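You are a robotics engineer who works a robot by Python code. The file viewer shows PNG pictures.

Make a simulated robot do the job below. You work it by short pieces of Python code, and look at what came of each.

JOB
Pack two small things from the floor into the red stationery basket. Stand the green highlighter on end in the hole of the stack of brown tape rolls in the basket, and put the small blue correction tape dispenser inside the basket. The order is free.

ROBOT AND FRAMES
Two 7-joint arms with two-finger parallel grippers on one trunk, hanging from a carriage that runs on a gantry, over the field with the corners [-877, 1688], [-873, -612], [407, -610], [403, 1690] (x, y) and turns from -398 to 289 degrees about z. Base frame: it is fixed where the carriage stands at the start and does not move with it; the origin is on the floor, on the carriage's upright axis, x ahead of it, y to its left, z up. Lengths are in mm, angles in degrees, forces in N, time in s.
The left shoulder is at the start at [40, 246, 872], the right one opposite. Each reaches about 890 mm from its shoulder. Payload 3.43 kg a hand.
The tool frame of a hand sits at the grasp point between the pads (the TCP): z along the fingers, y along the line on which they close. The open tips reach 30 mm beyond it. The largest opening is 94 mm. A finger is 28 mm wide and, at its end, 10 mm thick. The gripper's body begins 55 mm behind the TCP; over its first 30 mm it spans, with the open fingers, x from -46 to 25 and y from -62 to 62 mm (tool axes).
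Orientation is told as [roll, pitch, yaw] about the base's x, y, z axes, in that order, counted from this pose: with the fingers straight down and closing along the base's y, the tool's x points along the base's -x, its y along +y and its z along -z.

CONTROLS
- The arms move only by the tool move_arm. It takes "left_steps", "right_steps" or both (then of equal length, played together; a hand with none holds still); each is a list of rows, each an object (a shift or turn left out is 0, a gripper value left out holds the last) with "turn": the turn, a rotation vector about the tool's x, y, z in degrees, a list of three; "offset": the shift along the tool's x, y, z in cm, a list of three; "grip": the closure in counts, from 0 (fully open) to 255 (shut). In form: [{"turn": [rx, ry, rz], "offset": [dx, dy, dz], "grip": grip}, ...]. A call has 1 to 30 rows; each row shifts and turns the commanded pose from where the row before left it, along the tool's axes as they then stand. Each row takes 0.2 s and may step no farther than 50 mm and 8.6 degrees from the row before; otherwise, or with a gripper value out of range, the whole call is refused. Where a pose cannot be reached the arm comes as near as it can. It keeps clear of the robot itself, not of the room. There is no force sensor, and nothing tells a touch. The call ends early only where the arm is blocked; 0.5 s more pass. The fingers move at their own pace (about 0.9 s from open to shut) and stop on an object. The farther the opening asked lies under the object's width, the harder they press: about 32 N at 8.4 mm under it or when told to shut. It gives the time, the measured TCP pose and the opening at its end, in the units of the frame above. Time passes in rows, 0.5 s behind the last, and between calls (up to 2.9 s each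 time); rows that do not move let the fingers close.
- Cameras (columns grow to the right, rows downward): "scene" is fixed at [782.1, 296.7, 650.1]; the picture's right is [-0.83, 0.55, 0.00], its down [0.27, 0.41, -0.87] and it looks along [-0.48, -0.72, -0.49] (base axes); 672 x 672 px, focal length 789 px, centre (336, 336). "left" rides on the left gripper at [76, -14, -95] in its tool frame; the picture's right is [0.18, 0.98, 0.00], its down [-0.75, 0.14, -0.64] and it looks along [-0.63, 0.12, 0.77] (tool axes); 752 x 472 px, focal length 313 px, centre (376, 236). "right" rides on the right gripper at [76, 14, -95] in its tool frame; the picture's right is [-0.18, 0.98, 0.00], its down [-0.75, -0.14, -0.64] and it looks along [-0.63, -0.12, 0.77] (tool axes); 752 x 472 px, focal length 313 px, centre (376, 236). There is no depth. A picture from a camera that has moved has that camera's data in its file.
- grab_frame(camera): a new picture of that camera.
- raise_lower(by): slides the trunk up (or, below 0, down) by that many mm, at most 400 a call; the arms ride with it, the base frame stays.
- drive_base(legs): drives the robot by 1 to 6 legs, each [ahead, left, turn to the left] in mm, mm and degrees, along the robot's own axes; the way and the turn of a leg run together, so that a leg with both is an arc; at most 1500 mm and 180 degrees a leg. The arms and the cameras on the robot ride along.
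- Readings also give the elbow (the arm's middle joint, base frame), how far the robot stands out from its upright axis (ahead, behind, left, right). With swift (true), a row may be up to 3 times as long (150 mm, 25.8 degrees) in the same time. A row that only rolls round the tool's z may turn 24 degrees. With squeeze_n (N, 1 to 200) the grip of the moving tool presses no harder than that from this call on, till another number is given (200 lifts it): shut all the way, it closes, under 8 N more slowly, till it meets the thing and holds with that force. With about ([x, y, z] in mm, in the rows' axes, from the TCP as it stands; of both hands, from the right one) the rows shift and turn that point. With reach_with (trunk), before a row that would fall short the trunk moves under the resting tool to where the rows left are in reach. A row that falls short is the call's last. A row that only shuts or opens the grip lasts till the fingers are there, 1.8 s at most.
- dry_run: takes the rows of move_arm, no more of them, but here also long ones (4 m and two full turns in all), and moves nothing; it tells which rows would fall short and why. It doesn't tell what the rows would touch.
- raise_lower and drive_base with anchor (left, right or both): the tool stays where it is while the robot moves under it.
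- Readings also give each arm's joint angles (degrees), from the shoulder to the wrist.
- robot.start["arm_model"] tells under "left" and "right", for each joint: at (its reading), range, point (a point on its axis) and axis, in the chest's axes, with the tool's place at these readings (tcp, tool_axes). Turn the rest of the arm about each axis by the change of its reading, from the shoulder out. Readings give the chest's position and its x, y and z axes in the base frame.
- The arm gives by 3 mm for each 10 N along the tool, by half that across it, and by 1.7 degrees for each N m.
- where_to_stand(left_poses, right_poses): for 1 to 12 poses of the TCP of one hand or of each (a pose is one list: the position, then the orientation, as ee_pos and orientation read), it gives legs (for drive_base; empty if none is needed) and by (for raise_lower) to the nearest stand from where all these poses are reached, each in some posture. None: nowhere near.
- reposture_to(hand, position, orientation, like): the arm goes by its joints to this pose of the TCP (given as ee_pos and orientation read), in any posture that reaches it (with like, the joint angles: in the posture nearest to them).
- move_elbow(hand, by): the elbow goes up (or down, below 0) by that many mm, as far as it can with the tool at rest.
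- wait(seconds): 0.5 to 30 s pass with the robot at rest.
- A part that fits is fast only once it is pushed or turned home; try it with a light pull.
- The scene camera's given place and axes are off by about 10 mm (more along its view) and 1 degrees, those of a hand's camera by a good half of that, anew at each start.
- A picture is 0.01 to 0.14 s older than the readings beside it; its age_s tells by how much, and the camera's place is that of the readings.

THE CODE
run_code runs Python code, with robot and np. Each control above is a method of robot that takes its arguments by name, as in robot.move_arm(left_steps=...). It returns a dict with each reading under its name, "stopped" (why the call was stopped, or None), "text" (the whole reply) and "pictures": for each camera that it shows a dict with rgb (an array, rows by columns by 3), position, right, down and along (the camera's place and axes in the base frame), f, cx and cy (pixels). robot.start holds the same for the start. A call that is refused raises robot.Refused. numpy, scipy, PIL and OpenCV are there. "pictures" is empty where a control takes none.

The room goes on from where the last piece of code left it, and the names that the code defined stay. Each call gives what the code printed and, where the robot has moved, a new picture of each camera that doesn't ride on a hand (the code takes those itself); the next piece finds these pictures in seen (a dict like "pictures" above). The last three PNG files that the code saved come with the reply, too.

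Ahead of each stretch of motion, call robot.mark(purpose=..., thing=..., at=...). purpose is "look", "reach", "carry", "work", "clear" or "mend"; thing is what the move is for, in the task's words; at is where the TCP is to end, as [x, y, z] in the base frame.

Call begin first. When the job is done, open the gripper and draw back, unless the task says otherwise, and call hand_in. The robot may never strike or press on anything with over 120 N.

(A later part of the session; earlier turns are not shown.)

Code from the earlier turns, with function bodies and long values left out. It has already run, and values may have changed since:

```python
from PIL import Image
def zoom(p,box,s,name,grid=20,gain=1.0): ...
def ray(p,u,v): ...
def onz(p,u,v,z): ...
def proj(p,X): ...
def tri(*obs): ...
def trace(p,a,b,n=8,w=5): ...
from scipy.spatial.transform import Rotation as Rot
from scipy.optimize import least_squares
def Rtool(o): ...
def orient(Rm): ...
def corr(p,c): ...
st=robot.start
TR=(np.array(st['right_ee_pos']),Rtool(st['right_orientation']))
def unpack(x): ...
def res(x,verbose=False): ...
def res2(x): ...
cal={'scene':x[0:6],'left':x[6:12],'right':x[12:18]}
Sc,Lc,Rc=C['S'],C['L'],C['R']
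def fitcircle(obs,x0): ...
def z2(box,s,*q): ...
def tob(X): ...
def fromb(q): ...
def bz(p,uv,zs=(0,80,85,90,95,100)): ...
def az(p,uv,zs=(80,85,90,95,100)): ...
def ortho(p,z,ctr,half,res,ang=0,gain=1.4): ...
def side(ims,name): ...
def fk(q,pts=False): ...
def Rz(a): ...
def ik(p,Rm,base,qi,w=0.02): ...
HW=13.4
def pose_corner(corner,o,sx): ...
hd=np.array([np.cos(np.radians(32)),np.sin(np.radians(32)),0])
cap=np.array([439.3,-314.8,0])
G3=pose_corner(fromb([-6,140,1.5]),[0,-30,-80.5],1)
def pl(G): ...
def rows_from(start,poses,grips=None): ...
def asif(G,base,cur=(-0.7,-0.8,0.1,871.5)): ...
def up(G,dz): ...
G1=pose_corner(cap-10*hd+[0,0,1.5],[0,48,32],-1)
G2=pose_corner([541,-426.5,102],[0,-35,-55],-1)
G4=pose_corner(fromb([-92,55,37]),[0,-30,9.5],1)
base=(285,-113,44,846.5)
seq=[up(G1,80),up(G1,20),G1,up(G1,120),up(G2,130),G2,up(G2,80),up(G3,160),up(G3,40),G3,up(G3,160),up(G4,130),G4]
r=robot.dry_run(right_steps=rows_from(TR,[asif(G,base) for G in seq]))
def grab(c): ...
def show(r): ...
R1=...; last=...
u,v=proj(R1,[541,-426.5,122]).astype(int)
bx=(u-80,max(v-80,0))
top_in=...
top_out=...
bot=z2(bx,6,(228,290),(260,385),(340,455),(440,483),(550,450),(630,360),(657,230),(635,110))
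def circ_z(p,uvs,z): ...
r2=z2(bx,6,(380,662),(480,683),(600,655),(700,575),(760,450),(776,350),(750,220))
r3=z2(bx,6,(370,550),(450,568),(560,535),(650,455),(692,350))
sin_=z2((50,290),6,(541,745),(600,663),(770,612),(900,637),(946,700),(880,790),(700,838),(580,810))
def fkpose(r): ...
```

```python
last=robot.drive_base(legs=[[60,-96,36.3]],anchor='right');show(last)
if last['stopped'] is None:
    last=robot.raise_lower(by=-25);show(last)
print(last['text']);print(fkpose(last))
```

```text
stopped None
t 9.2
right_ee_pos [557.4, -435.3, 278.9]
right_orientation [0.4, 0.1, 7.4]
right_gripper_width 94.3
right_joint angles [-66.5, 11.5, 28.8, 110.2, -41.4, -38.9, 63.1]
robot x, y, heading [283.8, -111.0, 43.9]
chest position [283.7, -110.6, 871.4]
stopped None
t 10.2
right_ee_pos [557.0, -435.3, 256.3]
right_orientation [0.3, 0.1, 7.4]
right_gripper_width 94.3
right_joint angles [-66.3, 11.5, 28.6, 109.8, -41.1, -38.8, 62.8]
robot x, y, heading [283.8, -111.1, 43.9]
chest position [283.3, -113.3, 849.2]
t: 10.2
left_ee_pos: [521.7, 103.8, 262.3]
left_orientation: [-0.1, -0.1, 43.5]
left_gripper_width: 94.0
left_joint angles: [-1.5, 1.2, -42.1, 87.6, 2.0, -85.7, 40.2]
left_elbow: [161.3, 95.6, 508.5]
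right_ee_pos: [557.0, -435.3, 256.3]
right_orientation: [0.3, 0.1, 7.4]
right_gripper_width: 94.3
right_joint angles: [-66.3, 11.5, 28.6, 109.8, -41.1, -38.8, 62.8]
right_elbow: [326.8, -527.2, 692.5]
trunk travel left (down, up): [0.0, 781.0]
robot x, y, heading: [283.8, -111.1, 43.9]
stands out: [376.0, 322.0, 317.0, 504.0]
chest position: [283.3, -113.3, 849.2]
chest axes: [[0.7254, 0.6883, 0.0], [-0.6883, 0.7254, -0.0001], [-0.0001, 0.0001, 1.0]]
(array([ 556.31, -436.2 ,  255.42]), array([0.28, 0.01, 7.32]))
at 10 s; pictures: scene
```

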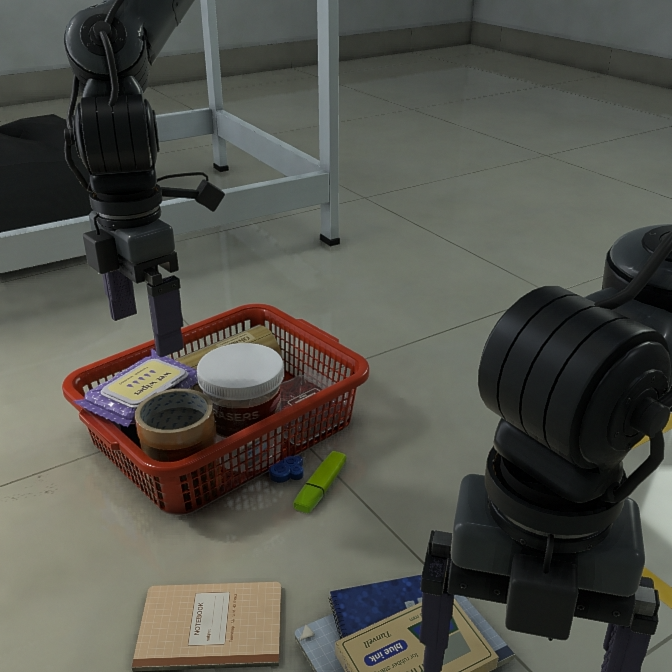

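```python
from scipy.interpolate import PchipInterpolator, CubicSpline
from scipy.spatial.transform import RotationSpline
def cur(r=None):
    r=r or last;return np.array(r['right_ee_pos'],float),Rtool(r['right_orientation'])
def path(way,vmax=32,wmax=7.0,ease=0.25,nmin=2):
    Pp=np.array([w[0] for w in way]);Rs=Rot.from_matrix([w[1] for w in way])
    seg=[max(np.linalg.norm(Pp[i+1]-Pp[i])/vmax,np.degrees((Rs[i].inv()*Rs[i+1]).magnitude())/wmax) for i in range(len(way)-1)]
    t=np.r_[0,np.cumsum(seg)]
    fp=PchipInterpolator(t,Pp)
    E=np.unwrap(np.array([orient(w[1]) for w in way]),axis=0,period=360);fe=PchipInterpolator(t,E)
    tt=np.linspace(0,t[-1],400);pp=fp(tt);rr=Rot.from_matrix([Rtool(e) for e in fe(tt)])
    ds=np.maximum(np.linalg.norm(np.diff(pp,axis=0),axis=1)/vmax,np.degrees((rr[:-1].inv()*rr[1:]).magnitude())/wmax);s=np.r_[0,np.cumsum(ds)]
    n=max(nmin,int(np.ceil(s[-1]/(1-ease*.7))))
    uu=np.linspace(0,1,1001);vv=np.minimum(1,np.minimum(.3+.7*uu/ease,.3+.7*(1-uu)/ease));cc=np.r_[0,np.cumsum((vv[1:]+vv[:-1])/2)];cc/=cc[-1]
    ts=np.interp(np.interp(np.arange(1,n+1)/n,uu,cc)*s[-1],s,tt)
    return [(fp(a),Rtool(fe(a))) for a in ts]
def boxpts(x,y,z,step=5):
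    g=[np.linspace(a,b,max(2,int(abs(b-a)/step)+1)) for a,b in(x,y,z)]
    A=np.stack(np.meshgrid(*g,indexing='ij'),-1);m=np.zeros(A.shape[:3],bool);m[[0,-1]]=True;m[:,[0,-1]]=True;m[:,:,[0,-1]]=True
    return A[m]
def hand(w):
    h=w/2;d={}
    d['fing']=np.vstack([boxpts((-13.5,13.5),(s*h,s*(h+10)),(4,30),2.5) for s in(1,-1)]+[boxpts((-14.5,14.5),(s*h,s*(h+15)),(-55,4),2.5) for s in(1,-1)])
    d['body']=np.vstack([boxpts((-25,25),(-max(55,h+15),max(55,h+15)),(-115,-55)),boxpts((-46,-25),(-24,24),(-105,-55)),boxpts((-45,45),(-45,45),(-240,-115),10)])
    d['cam']=boxpts((58,102),(-6,36),(-125,-80))
    return d
def sd_cyl(X,c,r,z1,rin=None):
    rr=np.hypot(X[:,0]-c[0],X[:,1]-c[1]);dr=rr-r if rin is None else np.maximum(rr-r,rin-rr);dz=X[:,2]-z1
    return np.hypot(np.maximum(dr,0),np.maximum(dz,0))+np.minimum(np.maximum(dr,dz),0)
def sd_box(Q,lo,hi):
    d=np.maximum(np.array(lo)-Q,Q-np.array(hi));return np.linalg.norm(np.maximum(d,0),axis=1)+np.minimum(d.max(1),0)
def sd_basket(Q):
    d=np.abs(Q[:,:2])-[170.5-32,134.5-32];o=np.linalg.norm(np.maximum(d,0),axis=1)+np.minimum(d.max(1),0)-32
    a=np.stack([np.maximum(o,-15-o),np.maximum(Q[:,2]-93,79-Q[:,2])],1);rim=np.linalg.norm(np.maximum(a,0),axis=1)+np.minimum(a.max(1),0)
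    mid=-23.5+9*np.clip(Q[:,2],0,90)/80
    a=np.stack([np.abs(o-mid)-1.2,Q[:,2]-90],1);wall=np.linalg.norm(np.maximum(a,0),axis=1)+np.minimum(a.max(1),0)
    return np.minimum(rim,wall)
TC=np.array([540.3,-425.3])
def obst(X):
    Q=tob(X)
    return dict(floor=X[:,2],basket=sd_basket(Q),jar=sd_cyl(X,(441.5,-452.3),52.5,137.5),
      tape=np.minimum(sd_cyl(X,TC,44.5,122.7,37.9),np.minimum(sd_cyl(X,(538.7,-426),45,98,37.9),sd_cyl(X,(535.5,-430),45,50,37.6))),
      bag=sd_box(Q,(-146,3,0),(-46,109,34)),card=sd_box(Q,(-92,-45,0),(40,-5,92)),wipes=sd_box(Q,(35,-110,0),(170,25,115)),
      books=sd_box(X,(365,-180,0),(545,30,48)),nb=sd_box(X,(540,-330,0),(700,-150,15)))
def clear(poses,w,extra=None,thr=25):
    best={}
    ws=np.broadcast_to(w,len(poses))
    for i,(p,Rm) in enumerate(poses):
        H=hand(ws[i])
        if extra is not None:H['load']=extra
        for k,v in H.items():
            for o,dd in obst(p+v@Rm.T).items():
                m=dd.min()
                if m<best.get((k,o),(thr,))[0]:best[(k,o)]=(round(float(m),1),i)
    return best
def g_of(w): return 255*(1-w/94)
def back(G,d,dz=0): return (G[0]-d*G[1][:,2]+[0,0,dz],G[1])
pre1=back(G1,28,14)
ps=path([cur(),(np.array([520,-315,175.]),Rtool([0,30,24])),pre1],vmax=34,wmax=7)
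gr=list(np.linspace(0,g_of(50),len(ps)+1)[1:])
rows=rows_from(cur(),ps,gr);print(len(rows),pre1[0],clear(ps,94-np.array(gr)/255*94))
print(robot.dry_run(right_steps=rows+rows_from(ps[-1],path([pre1,G1],vmax=12)))['text'])
print(clear([G1],50))
```

```text
11 [ 459.77 -302.01   64.27] {('fing', 'basket'): (20.4, 7)}
every row is in reach
{('fing', 'floor'): (1.4, 0), ('body', 'basket'): (23.6, 0)}
at 10 s; pictures: scene
```

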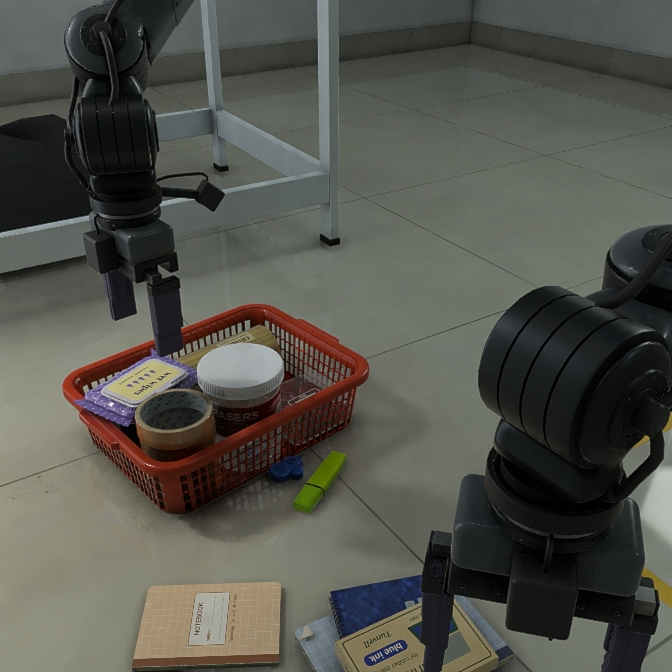

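```python
robot.mark(purpose='reach',thing='green highlighter',at=[float(v) for v in G1[0]])
last=robot.move_arm(right_steps=rows);show(last);print(fkpose(last),pre1[0])
R2=grab('right');S2=grab('scene');r2read=last
Image.fromarray(R2['rgb']).resize((1504,944),Image.BICUBIC).save('a.png')
side([ortho(p,13,(400,-345),70,.2) for p in (R2,S2)],'b.png')
```

```text
stopped None
t 12.9
right_ee_pos [458.7, -300.5, 64.0]
right_orientation [-0.2, 47.9, 31.5]
right_gripper_width 50.1
right_joint angles [-6.4, 11.2, -7.8, 31.7, -53.0, -61.8, 56.2]
robot x, y, heading [283.8, -111.0, 43.9]
chest position [284.2, -111.8, 846.9]
(array([ 459.37, -299.62,   63.88]), array([-0.26, 47.79, 31.46])) [ 459.77 -302.01   64.27]
at 13 s; pictures: scene, a.png, b.png
```

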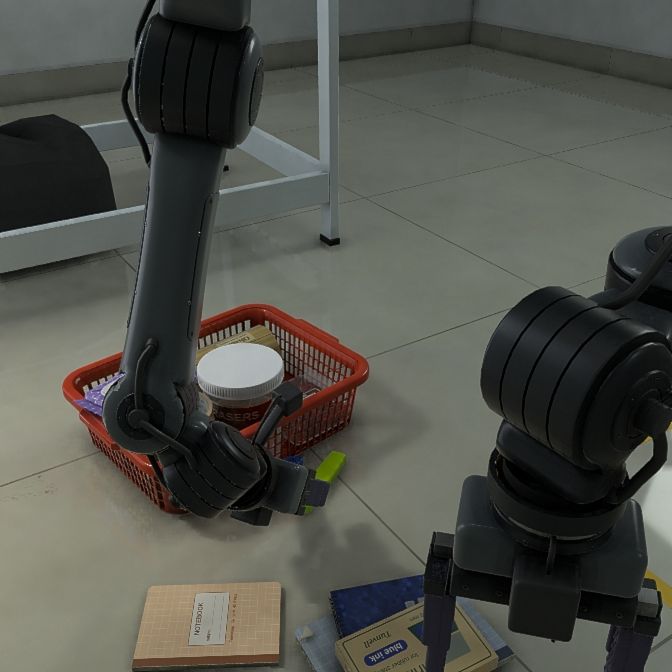

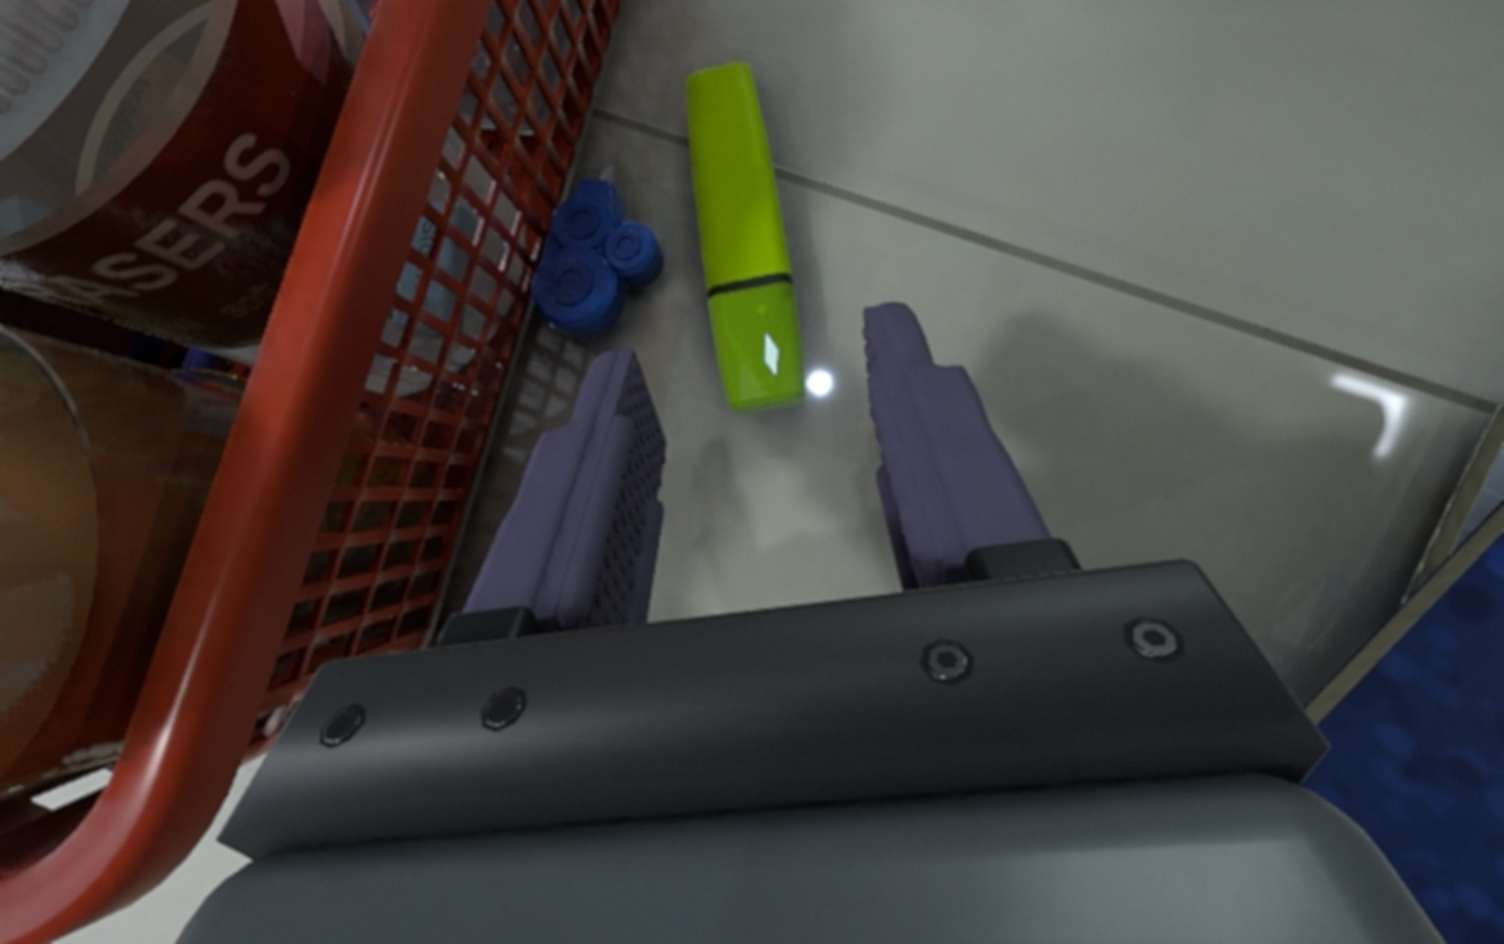

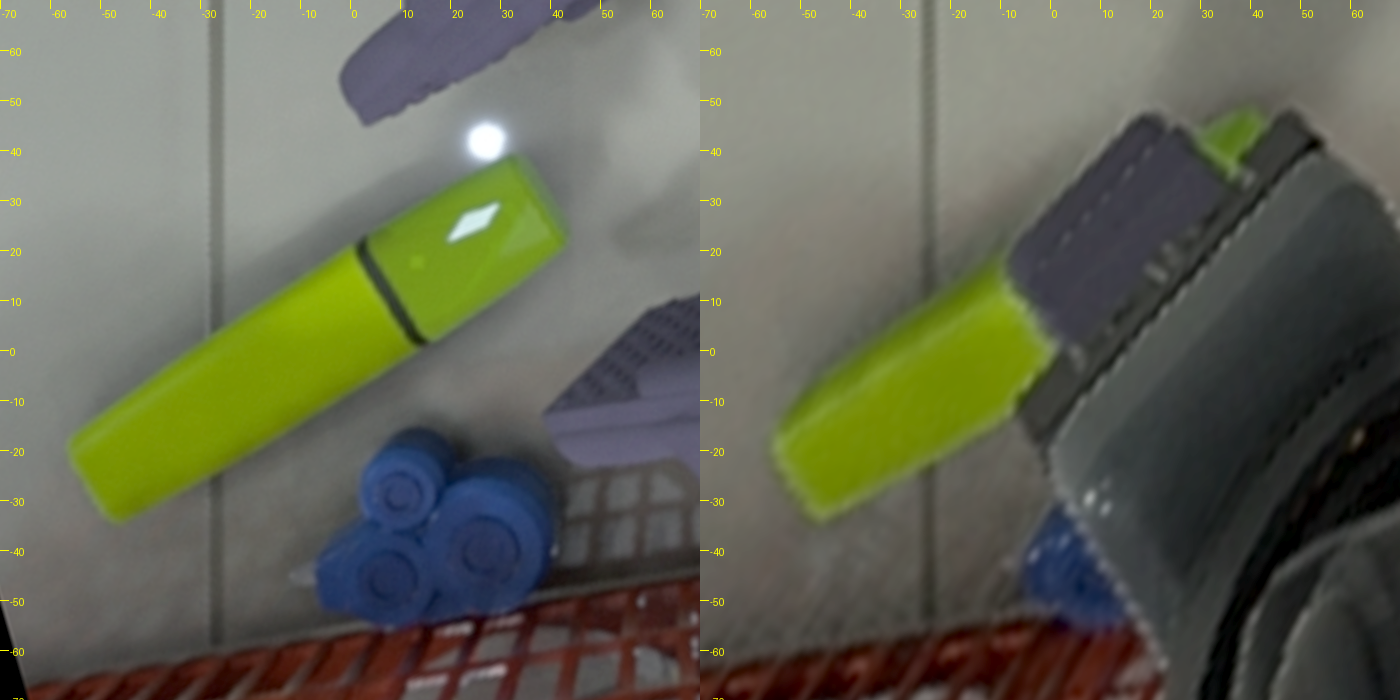

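```python
hy=32.8;hd=np.array([np.cos(np.radians(hy)),np.sin(np.radians(hy)),0]);cap=np.array([437.4,-314.1,0])
G1=pose_corner(cap-9.5*hd+[0,0,1.6],[0,48,hy],-1)
ps=path([cur(),G1],vmax=12)
rows=rows_from(cur(),ps)
print(len(rows),G1[0],robot.dry_run(right_steps=rows)['text'])
robot.mark(purpose='reach',thing='green highlighter',at=[float(v) for v in G1[0]])
last=robot.move_arm(right_steps=rows);show(last);print(fkpose(last))
p,Rm=cur();print('corner',p+Rm@[-HW,0,30])
R3=grab('right');r3read=last
zoom(R3,(260,0,500,280),4,'a.png',20,1.3)
```

```text
4 [ 440.62 -312.03   31.63] every row is in reach
stopped None
t 14.1
right_ee_pos [442.8, -311.8, 29.3]
right_orientation [0.0, 48.1, 32.9]
right_gripper_width 49.9
right_joint angles [1.5, 5.9, -3.1, 9.6, -25.9, -56.5, 26.6]
robot x, y, heading [283.8, -111.0, 43.9]
chest position [284.8, -112.8, 847.7]
(array([ 442.83, -313.69,   30.42]), array([-0.07, 48.27, 32.96]))
corner [ 431.57 -319.07   -0.71]
at 14 s; pictures: scene, a.png
```

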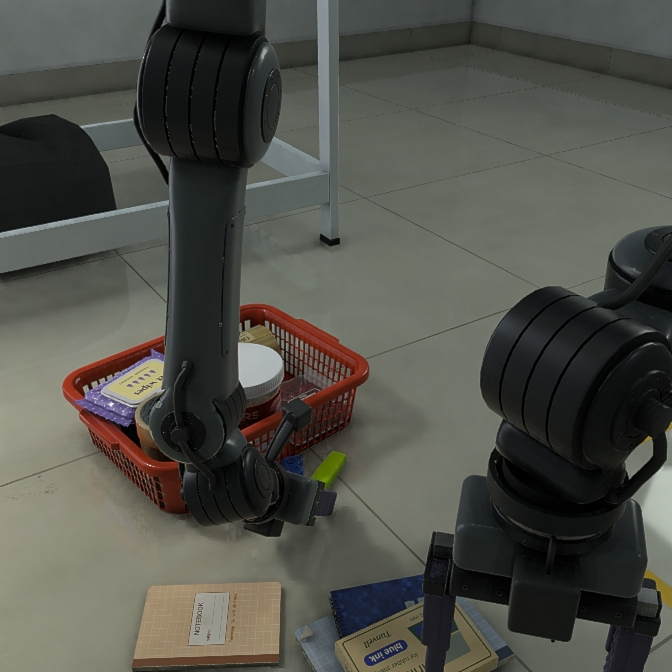

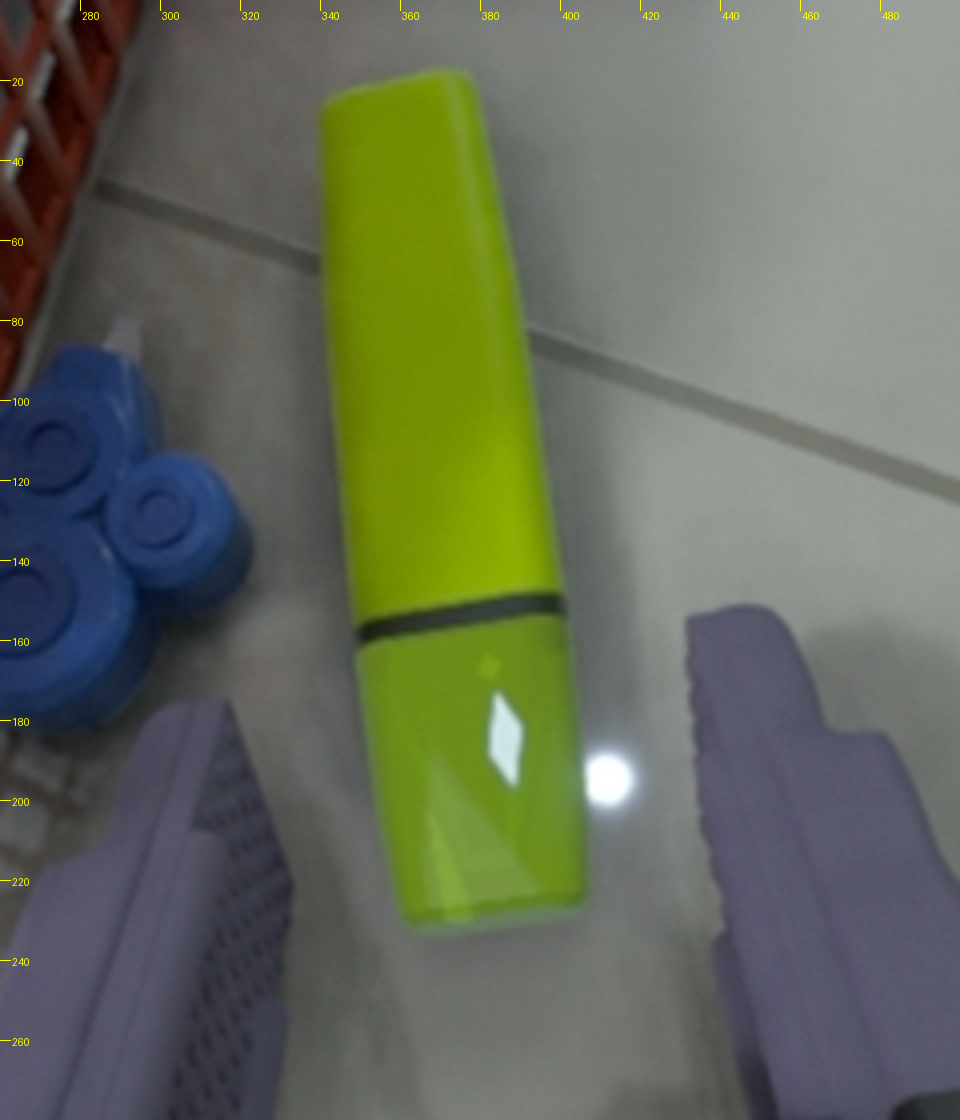

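```python
bx=(260,0)
e=np.array([onz(R3,*q,12) for q in z2(bx,4,(402,920),(587,902),(320,103),(473,68))]);print(e)
ce=e[:2].mean(0);te=e[2:].mean(0);print('len',np.linalg.norm(ce-te),'dir',np.degrees(np.arctan2(*(ce-te)[1::-1])))
cor=p+Rm@[-HW,0,30];print('u0',(ce-cor)@hd,'lateral',(ce-cor)@[-hd[1],hd[0],0])
print('corner px',proj(R3,p+Rm@[-HW,-25,30]),proj(R3,p+Rm@[HW,-25,30]),proj(R3,p+Rm@[HW,25,30]))
s1=tri((R3,*z2(bx,4,(160,510))[0]),(Sc,296.3,467.5),(Lc,38,89.5));print(s1)
print([onz(R3,*q,12.5) for q in z2(bx,4,(160,510),(52,448))],[onz(R3,*q,0) for q in z2(bx,4,(110,188),(940,487))])
```

```text
[[ 444.32 -322.61   12.  ]
 [ 433.93 -304.37   12.  ]
 [ 354.35 -377.99   12.  ]
 [ 343.83 -361.34   12.  ]]
len 106.12156316635087 dir 31.960511754319725
u0 9.373214110786943 lateral 0.5960384419917746
corner px [334.04 221.51] [317.61 174.71] [428.8 154.7]
(array([ 411.41, -372.22,   14.73]), [array([-2.3, -1.4]), array([0.8, 0.9]), array([-0.1,  0.5])])
[array([ 410.95, -372.17,   12.5 ]), array([ 408.77, -389.24,   12.5 ])] [array([ 367.13, -408.9 ,    0.  ]), array([ 368.29, -288.07,    0.  ])]
at 14 s; pictures: none, as the robot has not moved
```

```python
last=robot.move_arm(right_steps=[{'grip':255}]);show(last)
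R4=grab('right');r4read=last;zoom(R4,(260,0,500,280),4,'a.png',20,1.3)
```

```text
stopped None
t 15.1
right_ee_pos [443.9, -315.2, 30.5]
right_orientation [-0.1, 48.2, 32.9]
right_gripper_width 24.5
right_joint angles [1.7, 5.8, -2.8, 9.3, -25.4, -56.6, 25.9]
robot x, y, heading [283.8, -111.1, 43.9]
chest position [284.1, -112.9, 848.1]
at 15 s; pictures: scene, a.png
```

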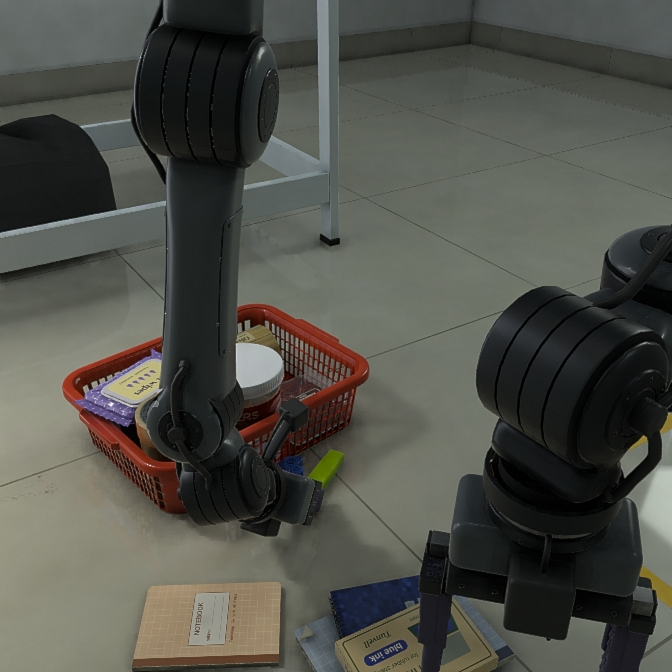

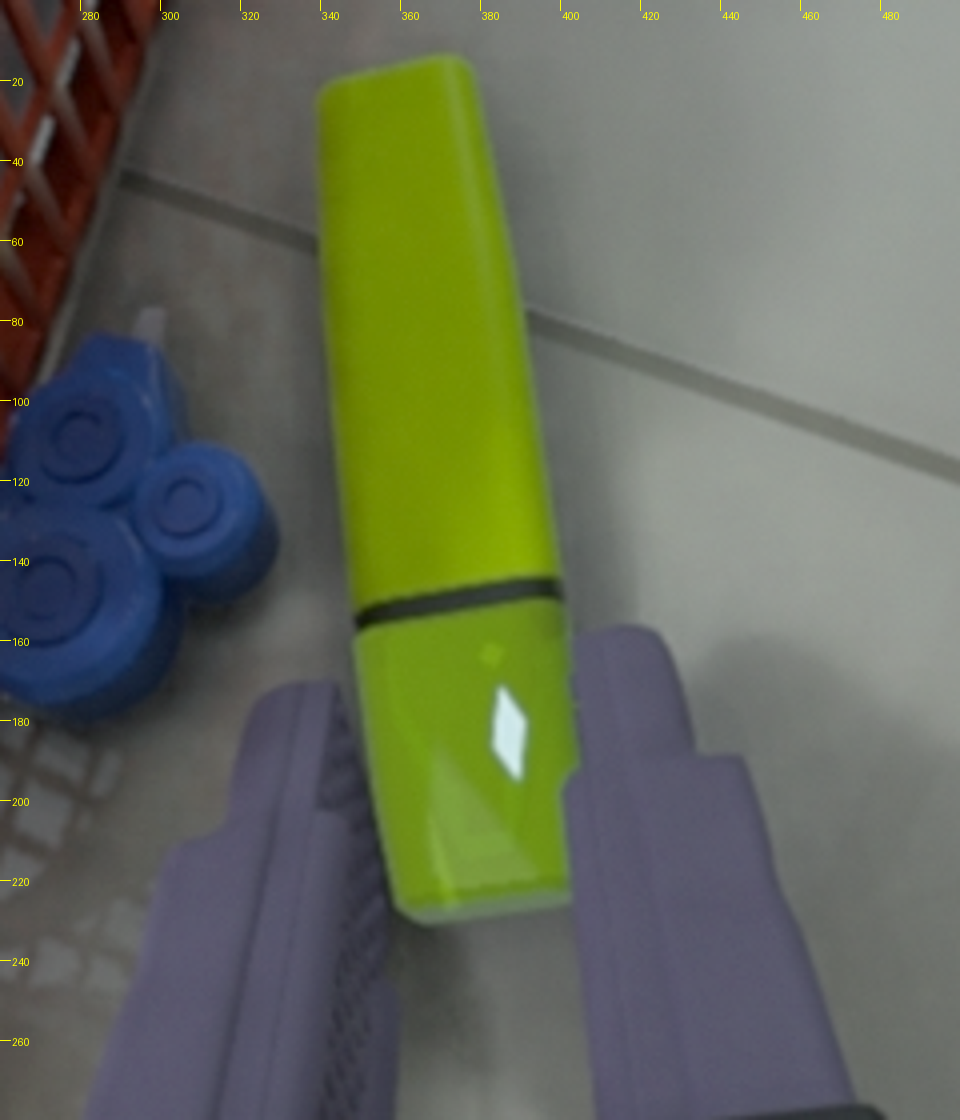

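```python
al=np.radians(48.2);dH=np.array([np.cos(al),0,np.sin(al)]);wH=np.array([np.sin(al),0,-np.cos(al)]);yH=np.array([0,1.,0])
cH=np.array([-HW,0,30])-8.2*dH+6.3*wH
def hl_pts(cH,dH,Lh=106.5):
    wH=np.cross(yH,dH);wH/=np.linalg.norm(wH);y2=np.cross(dH,wH);out=[]
    for u_ in np.linspace(0,Lh,23):
        a=np.interp(u_,[0,20,35,80,Lh],[10.2,11.8,12.3,11.8,9.8]);b=np.interp(u_,[0,35,80,Lh],[5.5,6.9,6.7,5.5])
        for t in np.linspace(0,2*np.pi,24,endpoint=False):
            out.append(cH+u_*dH+y2*a*np.sign(np.cos(t))*abs(np.cos(t))**.45+wH*b*np.sign(np.sin(t))*abs(np.sin(t))**.45)
    return np.array(out)
HL=hl_pts(cH,dH)
p,Rm=cur()
lift=(p+[14,12,62],Rtool([0,42,29]))
ps=path([cur(),(p+[2,2,22],Rtool([0,47.5,32.5])),lift],vmax=22)
rows=rows_from(cur(),ps);print(len(rows),clear(ps,24.5,HL),robot.dry_run(right_steps=rows)['text'])
robot.mark(purpose='carry',thing='green highlighter',at=[520,-400,120])
last=robot.move_arm(right_steps=rows);show(last)
R5=grab('right');S5=grab('scene');r5read=last;zoom(R5,(260,0,500,280),4,'a.png',20,1.3)
for yaw in(-55,):
  for gam in(30,33,36,39,42):
    Rm=Rtool([0,-gam,yaw]);z=3-(HL@Rm.T)[:,2].min();fw=Rz(yaw)@[1,0,0]
    best=None
    for s in np.arange(-5,35,1.):
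        pp=np.r_[TC,0]+fw*s-np.r_[(Rm@cH)[:2],0]+[0,0,z]
        c=clear([(pp,Rm)],30,HL);m=min(c.get(('fing','tape'),(25,))[0],c.get(('load','tape'),(25,))[0])
        if best is None or m>best[0]:best=(m,s,pp,c)
    print(gam,best)
```

```text
4 {('fing', 'floor'): (13.2, 0), ('body', 'basket'): (23.2, 0), ('load', 'floor'): (12.5, 0)} every row is in reach
stopped None
t 16.4
right_ee_pos [455.3, -302.6, 91.6]
right_orientation [0.2, 41.6, 29.2]
right_gripper_width 20.4
right_joint angles [-19.5, 11.9, -1.3, 55.3, -60.1, -65.5, 65.2]
robot x, y, heading [283.8, -111.0, 43.9]
chest position [284.4, -111.9, 847.3]
30 (1.3, np.float64(21.0), array([ 539.66, -424.39,  118.34]), {('fing', 'basket'): (14.6, 0), ('fing', 'jar'): (14.2, 0), ('fing', 'tape'): (1.3, 0), ('fing', 'wipes'): (13.9, 0), ('body', 'jar'): (16.0, 0), ('load', 'floor'): (3.0, 0), ('load', 'tape'): (10.8, 0), ('load', 'wipes'): (20.9, 0)})
33 (1.1, np.float64(21.0), array([ 539.38, -423.98,  117.88]), {('fing', 'basket'): (14.8, 0), ('fing', 'jar'): (14.0, 0), ('fing', 'tape'): (1.1, 0), ('fing', 'wipes'): (13.5, 0), ('body', 'jar'): (12.9, 0), ('load', 'floor'): (3.0, 0), ('load', 'basket'): (24.7, 0), ('load', 'tape'): (10.7, 0), ('load', 'wipes'): (20.9, 0)})
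36 (0.4, np.float64(22.0), array([ 539.71, -424.45,  117.11]), {('fing', 'basket'): (14.6, 0), ('fing', 'jar'): (13.9, 0), ('fing', 'tape'): (0.4, 0), ('fing', 'wipes'): (12.2, 0), ('body', 'jar'): (9.4, 0), ('load', 'floor'): (3.0, 0), ('load', 'basket'): (22.4, 0), ('load', 'tape'): (9.4, 0), ('load', 'wipes'): (19.9, 0)})
39 (-0.4, np.float64(23.0), array([ 540.07, -424.97,  116.03]), {('fing', 'basket'): (14.3, 0), ('fing', 'jar'): (13.9, 0), ('fing', 'tape'): (-0.4, 0), ('fing', 'wipes'): (10.9, 0), ('body', 'jar'): (5.5, 0), ('body', 'tape'): (22.6, 0), ('load', 'floor'): (3.0, 0), ('load', 'basket'): (19.8, 0), ('load', 'tape'): (7.6, 0), ('load', 'wipes'): (18.7, 0)})
42 (-1.5, np.float64(24.0), array([ 540.47, -425.54,  114.67]), {('fing', 'basket'): (13.7, 0), ('fing', 'jar'): (13.9, 0), ('fing', 'tape'): (-1.5, 0), ('fing', 'wipes'): (9.6, 0), ('body', 'jar'): (1.3, 0), ('body', 'tape'): (19.3, 0), ('load', 'floor'): (3.0, 0), ('load', 'basket'): (16.9, 0), ('load', 'tape'): (4.1, 0), ('load', 'wipes'): (16.2, 0)})
at 16 s; pictures: scene, a.png
```

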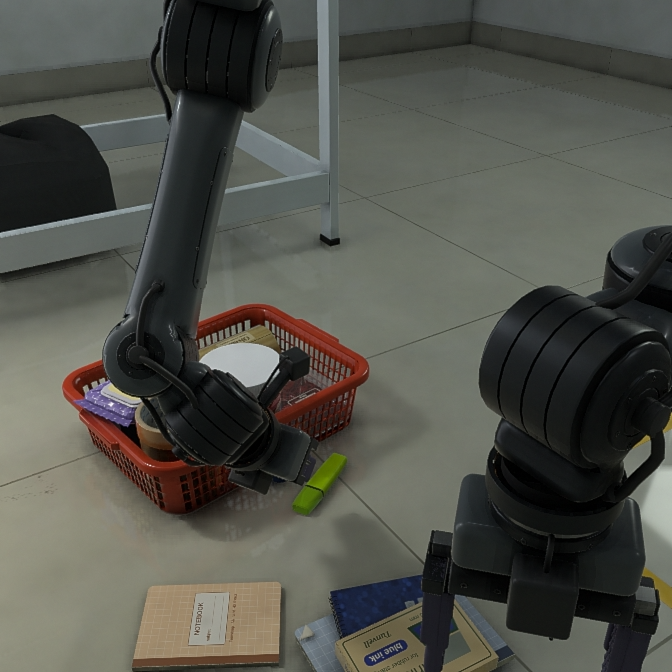

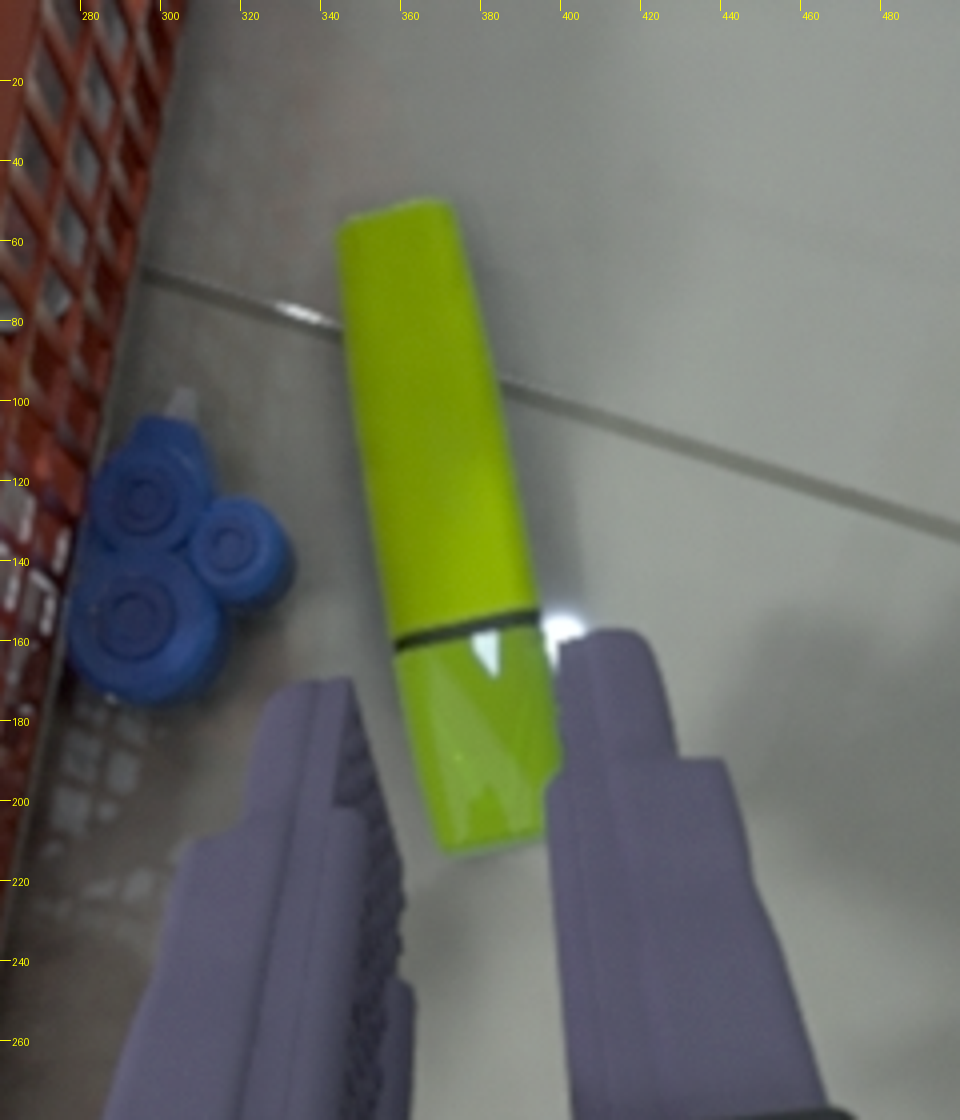

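```python
r=robot.grab_frame(camera='right');print(r['text']);print(r4read['text']);print(last['text'])
R6=corr(r['pictures']['right'],cal['right'])
side([ortho(p,13,(400,-345),70,.22) for p in (R3,R4,R6)],'a.png')
ims=[zoom(p,(300,140,460,280),4,'t.png',20,1.6) for p in (R4,R5,R6)];side(ims,'b.png')
zoom(S5,(220,400,370,530),7,'c.png',10,1.6)
import os;os.remove('t.png')
```

```text
taken
t: 15.1
left_ee_pos: [522.5, 103.1, 260.4]
left_orientation: [-0.1, -0.1, 43.5]
left_gripper_width: 94.0
left_joint angles: [-1.6, 1.3, -42.1, 88.0, 2.0, -86.0, 40.2]
left_elbow: [161.7, 91.6, 505.5]
right_ee_pos: [443.9, -315.2, 30.5]
right_orientation: [-0.1, 48.2, 32.9]
right_gripper_width: 24.5
right_joint angles: [1.7, 5.8, -2.8, 9.3, -25.4, -56.6, 25.9]
right_elbow: [534.2, -255.6, 511.0]
right joints allow a turn about the tool's z of: [200.0, -200.0]
trunk travel left (down, up): [0.0, 781.0]
robot x, y, heading: [283.8, -111.1, 43.9]
stands out: [376.0, 94.0, 316.0, 360.0]
chest position: [284.1, -112.9, 848.1]
chest axes: [[0.7254, 0.6883, 0.0002], [-0.6883, 0.7254, -0.0009], [-0.0007, 0.0005, 1.0]]
t: 16.4
left_ee_pos: [520.0, 104.0, 260.4]
left_orientation: [-0.1, -0.1, 43.5]
left_gripper_width: 94.0
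left_joint angles: [-1.6, 1.3, -42.1, 88.1, 2.0, -86.1, 40.1]
left_elbow: [164.2, 93.9, 508.5]
right_ee_pos: [455.3, -302.6, 91.6]
right_orientation: [0.2, 41.6, 29.2]
right_gripper_width: 20.4
right_joint angles: [-19.5, 11.9, -1.3, 55.3, -60.1, -65.5, 65.2]
right_elbow: [467.9, -369.7, 523.6]
right joints allow a turn about the tool's z of: [210.0, -330.0]
trunk travel left (down, up): [0.0, 781.0]
robot x, y, heading: [283.8, -111.0, 43.9]
stands out: [375.0, 116.0, 318.0, 408.0]
chest position: [284.4, -111.9, 847.3]
chest axes: [[0.7254, 0.6883, -0.0001], [-0.6883, 0.7254, -0.0001], [0.0, 0.0001, 1.0]]
at 16 s; pictures: a.png, b.png, c.png
```

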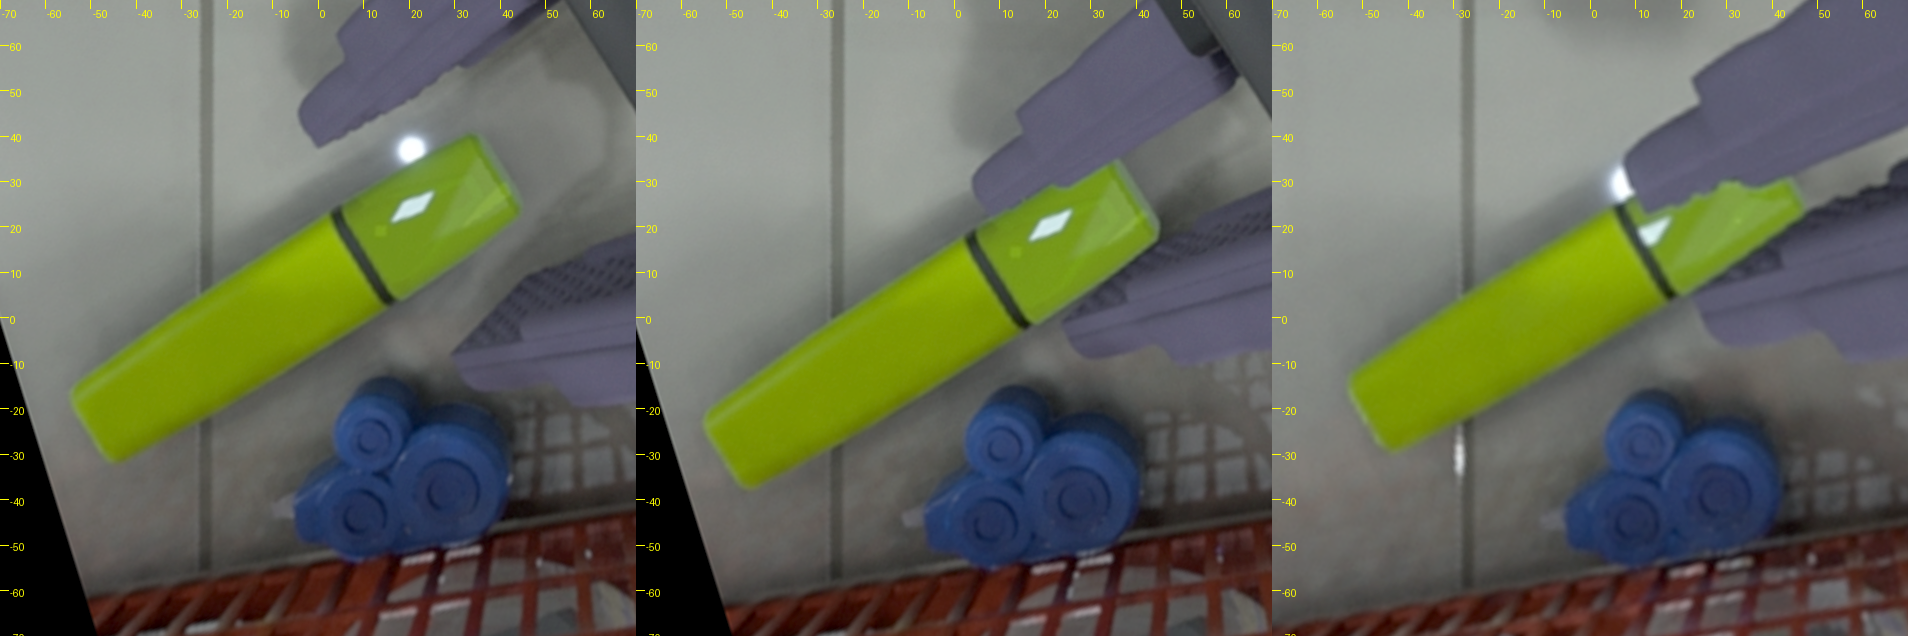

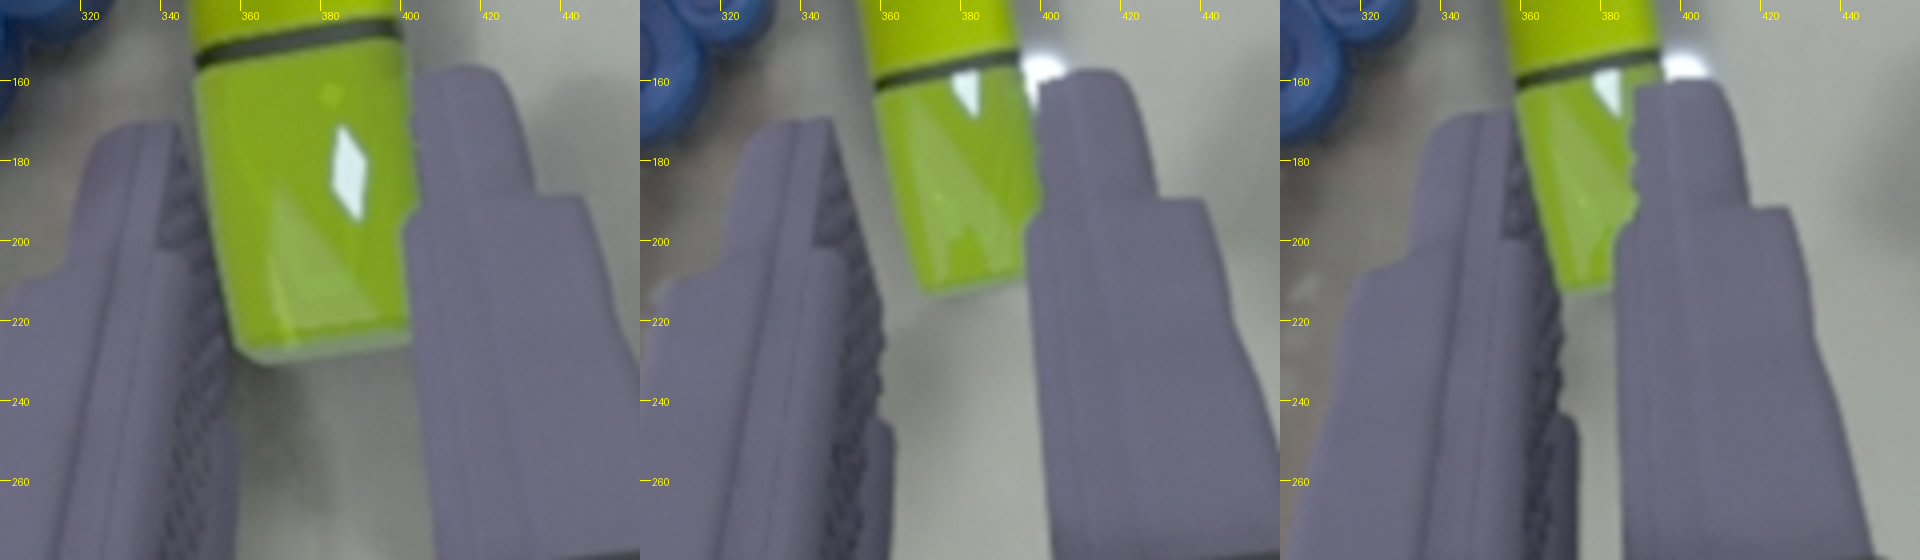

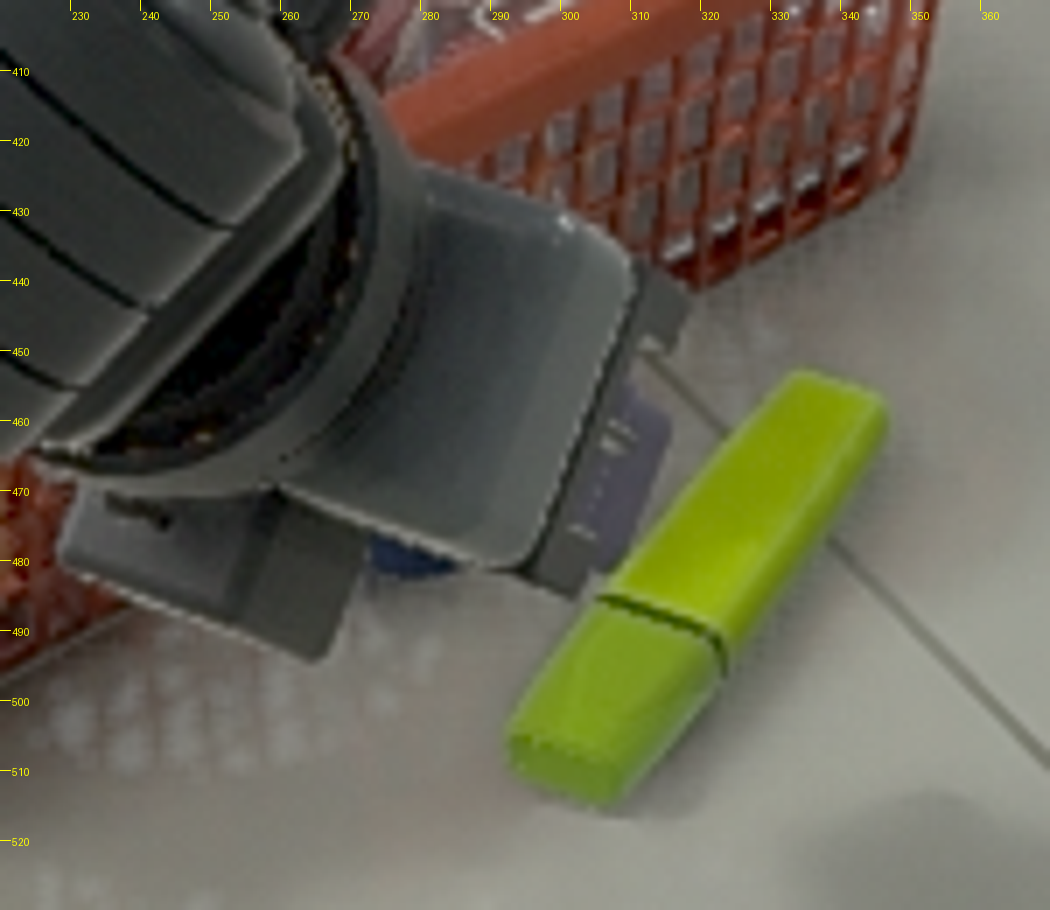

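```python
r=robot.wait(seconds=0.5);show(r);print(fkpose(r));r7read=r
R7=grab('right');S7=grab('scene')
zoom(R7,(260,0,500,280),4,'a.png',20,1.3)
```

```text
stopped None
t 17.0
right_ee_pos [455.3, -302.6, 91.5]
right_orientation [0.2, 41.6, 29.3]
right_gripper_width 0.0
right_joint angles [-19.6, 11.9, -1.3, 55.3, -60.1, -65.4, 65.2]
robot x, y, heading [283.8, -111.0, 43.9]
chest position [284.5, -111.8, 847.3]
(array([ 455.3 , -301.35,   93.18]), array([ 0.18, 41.64, 29.23]))
at 17 s; pictures: scene, a.png
```

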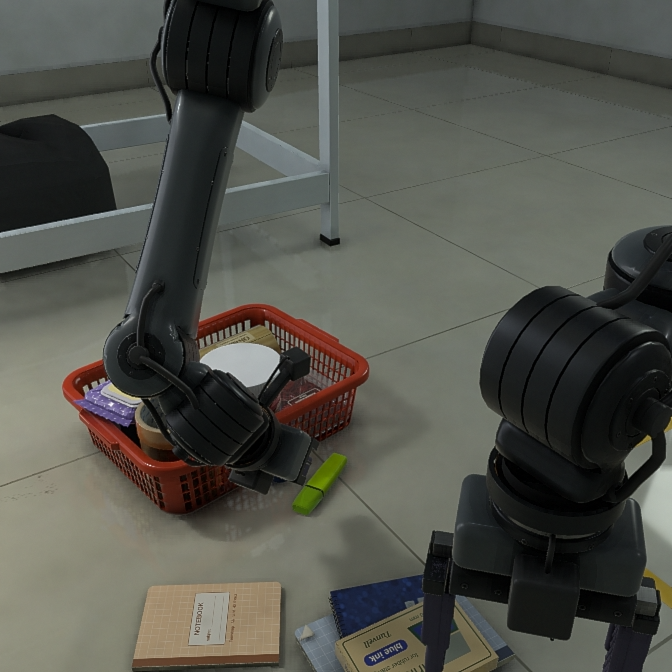

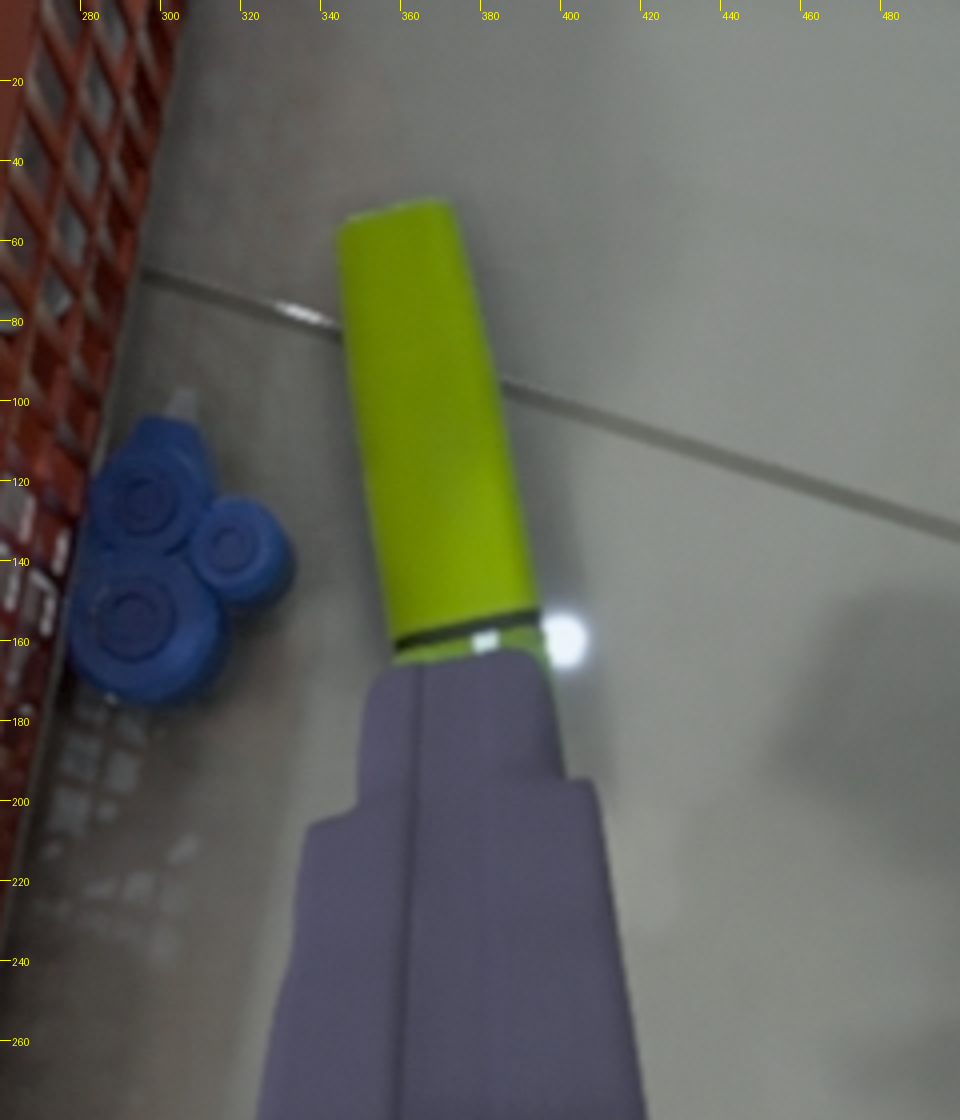

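```python
def fkT(r):
    p,Rm=fk(np.array(r['right_joint angles']));A=np.array(r['chest axes']).T
    return np.array(r['chest position'])+A@p,Rot.from_matrix(A@Rm).as_matrix()
def best(r,w=0.7):
    a=fkT(r);b=cur(r);return w*a[0]+(1-w)*b[0],Rot.from_matrix([a[1],b[1]]).mean().as_matrix()
def repose(p,r,T=None):
    T=T or best(r);b=cur(r);D=T[1]@b[1].T;q=dict(p)
    q['position']=T[0]+D@(p['position']-b[0])
    for k in('right','down','along'):q[k]=D@p[k]
    return q
def totool(p,r):
    return repose(p,r,(np.zeros(3),np.eye(3)))
R5b=repose(R5,r5read);R3b=repose(R3,r3read);R4b=repose(R4,r4read);bx=(260,0)
for n,pp,q in[('R3',R3b,[(160,510),(52,448)]),('R4',R4b,[(193,502),(84,437),(48,590)]),('R5',R5b,[(230,546),(144,498),(134,620)])]:
    print(n,np.array([onz(pp,*a,12.5) for a in z2(bx,4,*q)])[:,:2].round(1).tolist())
for n,pp,q in[('R3',R3b,[(110,188),(940,487)]),('R4',R4b,[(130,182),(940,467)]),('R5',R5b,[(160,277),(940,528)])]:
    print(n,np.array([onz(pp,*a,0) for a in z2(bx,4,*q)])[:,:2].round(1).tolist())
for z in (7,12):
    e=np.array([onz(R5b,*q,z) for q in z2(bx,4,(336,228),(455,198),(393,648),(541,612),(443,850))]);print(z,e[:,:2].round(1).tolist())
    te=e[:2].mean(0);se=e[2:4].mean(0);print(te,se,np.degrees(np.arctan2(*(se-te)[1::-1])),np.linalg.norm(se-te),np.linalg.norm(e[2]-e[3]))
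e=np.array([onz(R3b,*q,12) for q in z2(bx,4,(402,920),(587,902),(356,638),(567,603))]);print('cap len',np.linalg.norm(e[:2].mean(0)-e[2:].mean(0)))
print('scene',[onz(S7,*q,13) for q in z2((220,400),7,(795,372),(880,395),(510,735),(612,765),(600,597),(705,628))])
Rt=totool(R7,r7read)
def onx(p,u,v,x0):
    o,d=ray(p,u,v);return o+d*(x0-o[0])/d[0]
print('finger outline',np.array([onx(Rt,*q,13.7) for q in z2(bx,4,(358,800),(563,780),(308,828),(595,783),(258,1110),(647,1110),(450,655))]))
```

```text
R3 [[410.7, -374.1], [408.6, -391.3]]
R4 [[409.0, -372.4], [406.5, -389.8], [426.2, -384.6]]
R5 [[411.9, -372.6], [408.9, -389.9], [428.9, -384.0]]
R3 [[366.7, -411.1], [367.8, -289.5]]
R4 [[365.7, -410.7], [365.9, -292.4]]
R5 [[367.5, -408.1], [368.1, -263.5]]
7 [[353.4, -377.0], [342.7, -359.0], [417.9, -341.7], [404.2, -320.1], [447.0, -321.5]]
[ 348.04 -367.99    7.  ] [ 411.06 -330.9     7.  ] 30.484757946365615 73.12358318846363 25.576904802876022
12 [[355.9, -374.8], [345.4, -357.2], [418.9, -340.3], [405.4, -319.3], [447.2, -320.6]]
[ 350.65 -366.01   12.  ] [ 412.15 -329.81   12.  ] 30.484757946365647 71.35703508045512 24.95900793816985
cap len 34.87303296252443
scene [array([ 355.44, -374.72,   13.  ]), array([ 345.98, -360.57,   13.  ]), array([ 448.41, -318.82,   13.  ]), array([ 437.71, -303.11,   13.  ]), array([ 417.62, -340.7 ,   13.  ]), array([ 406.49, -323.82,   13.  ])]
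finger outline [[ 13.7   -8.39   3.09]
 [ 13.7   10.84   0.66]
 [ 13.7  -12.9   -0.27]
 [ 13.7   13.64  -0.7 ]
 [ 13.7  -13.02 -35.36]
 [ 13.7   13.86 -40.17]
 [ 13.7    0.15  29.39]]
at 17 s; pictures: none, as the robot has not moved
```

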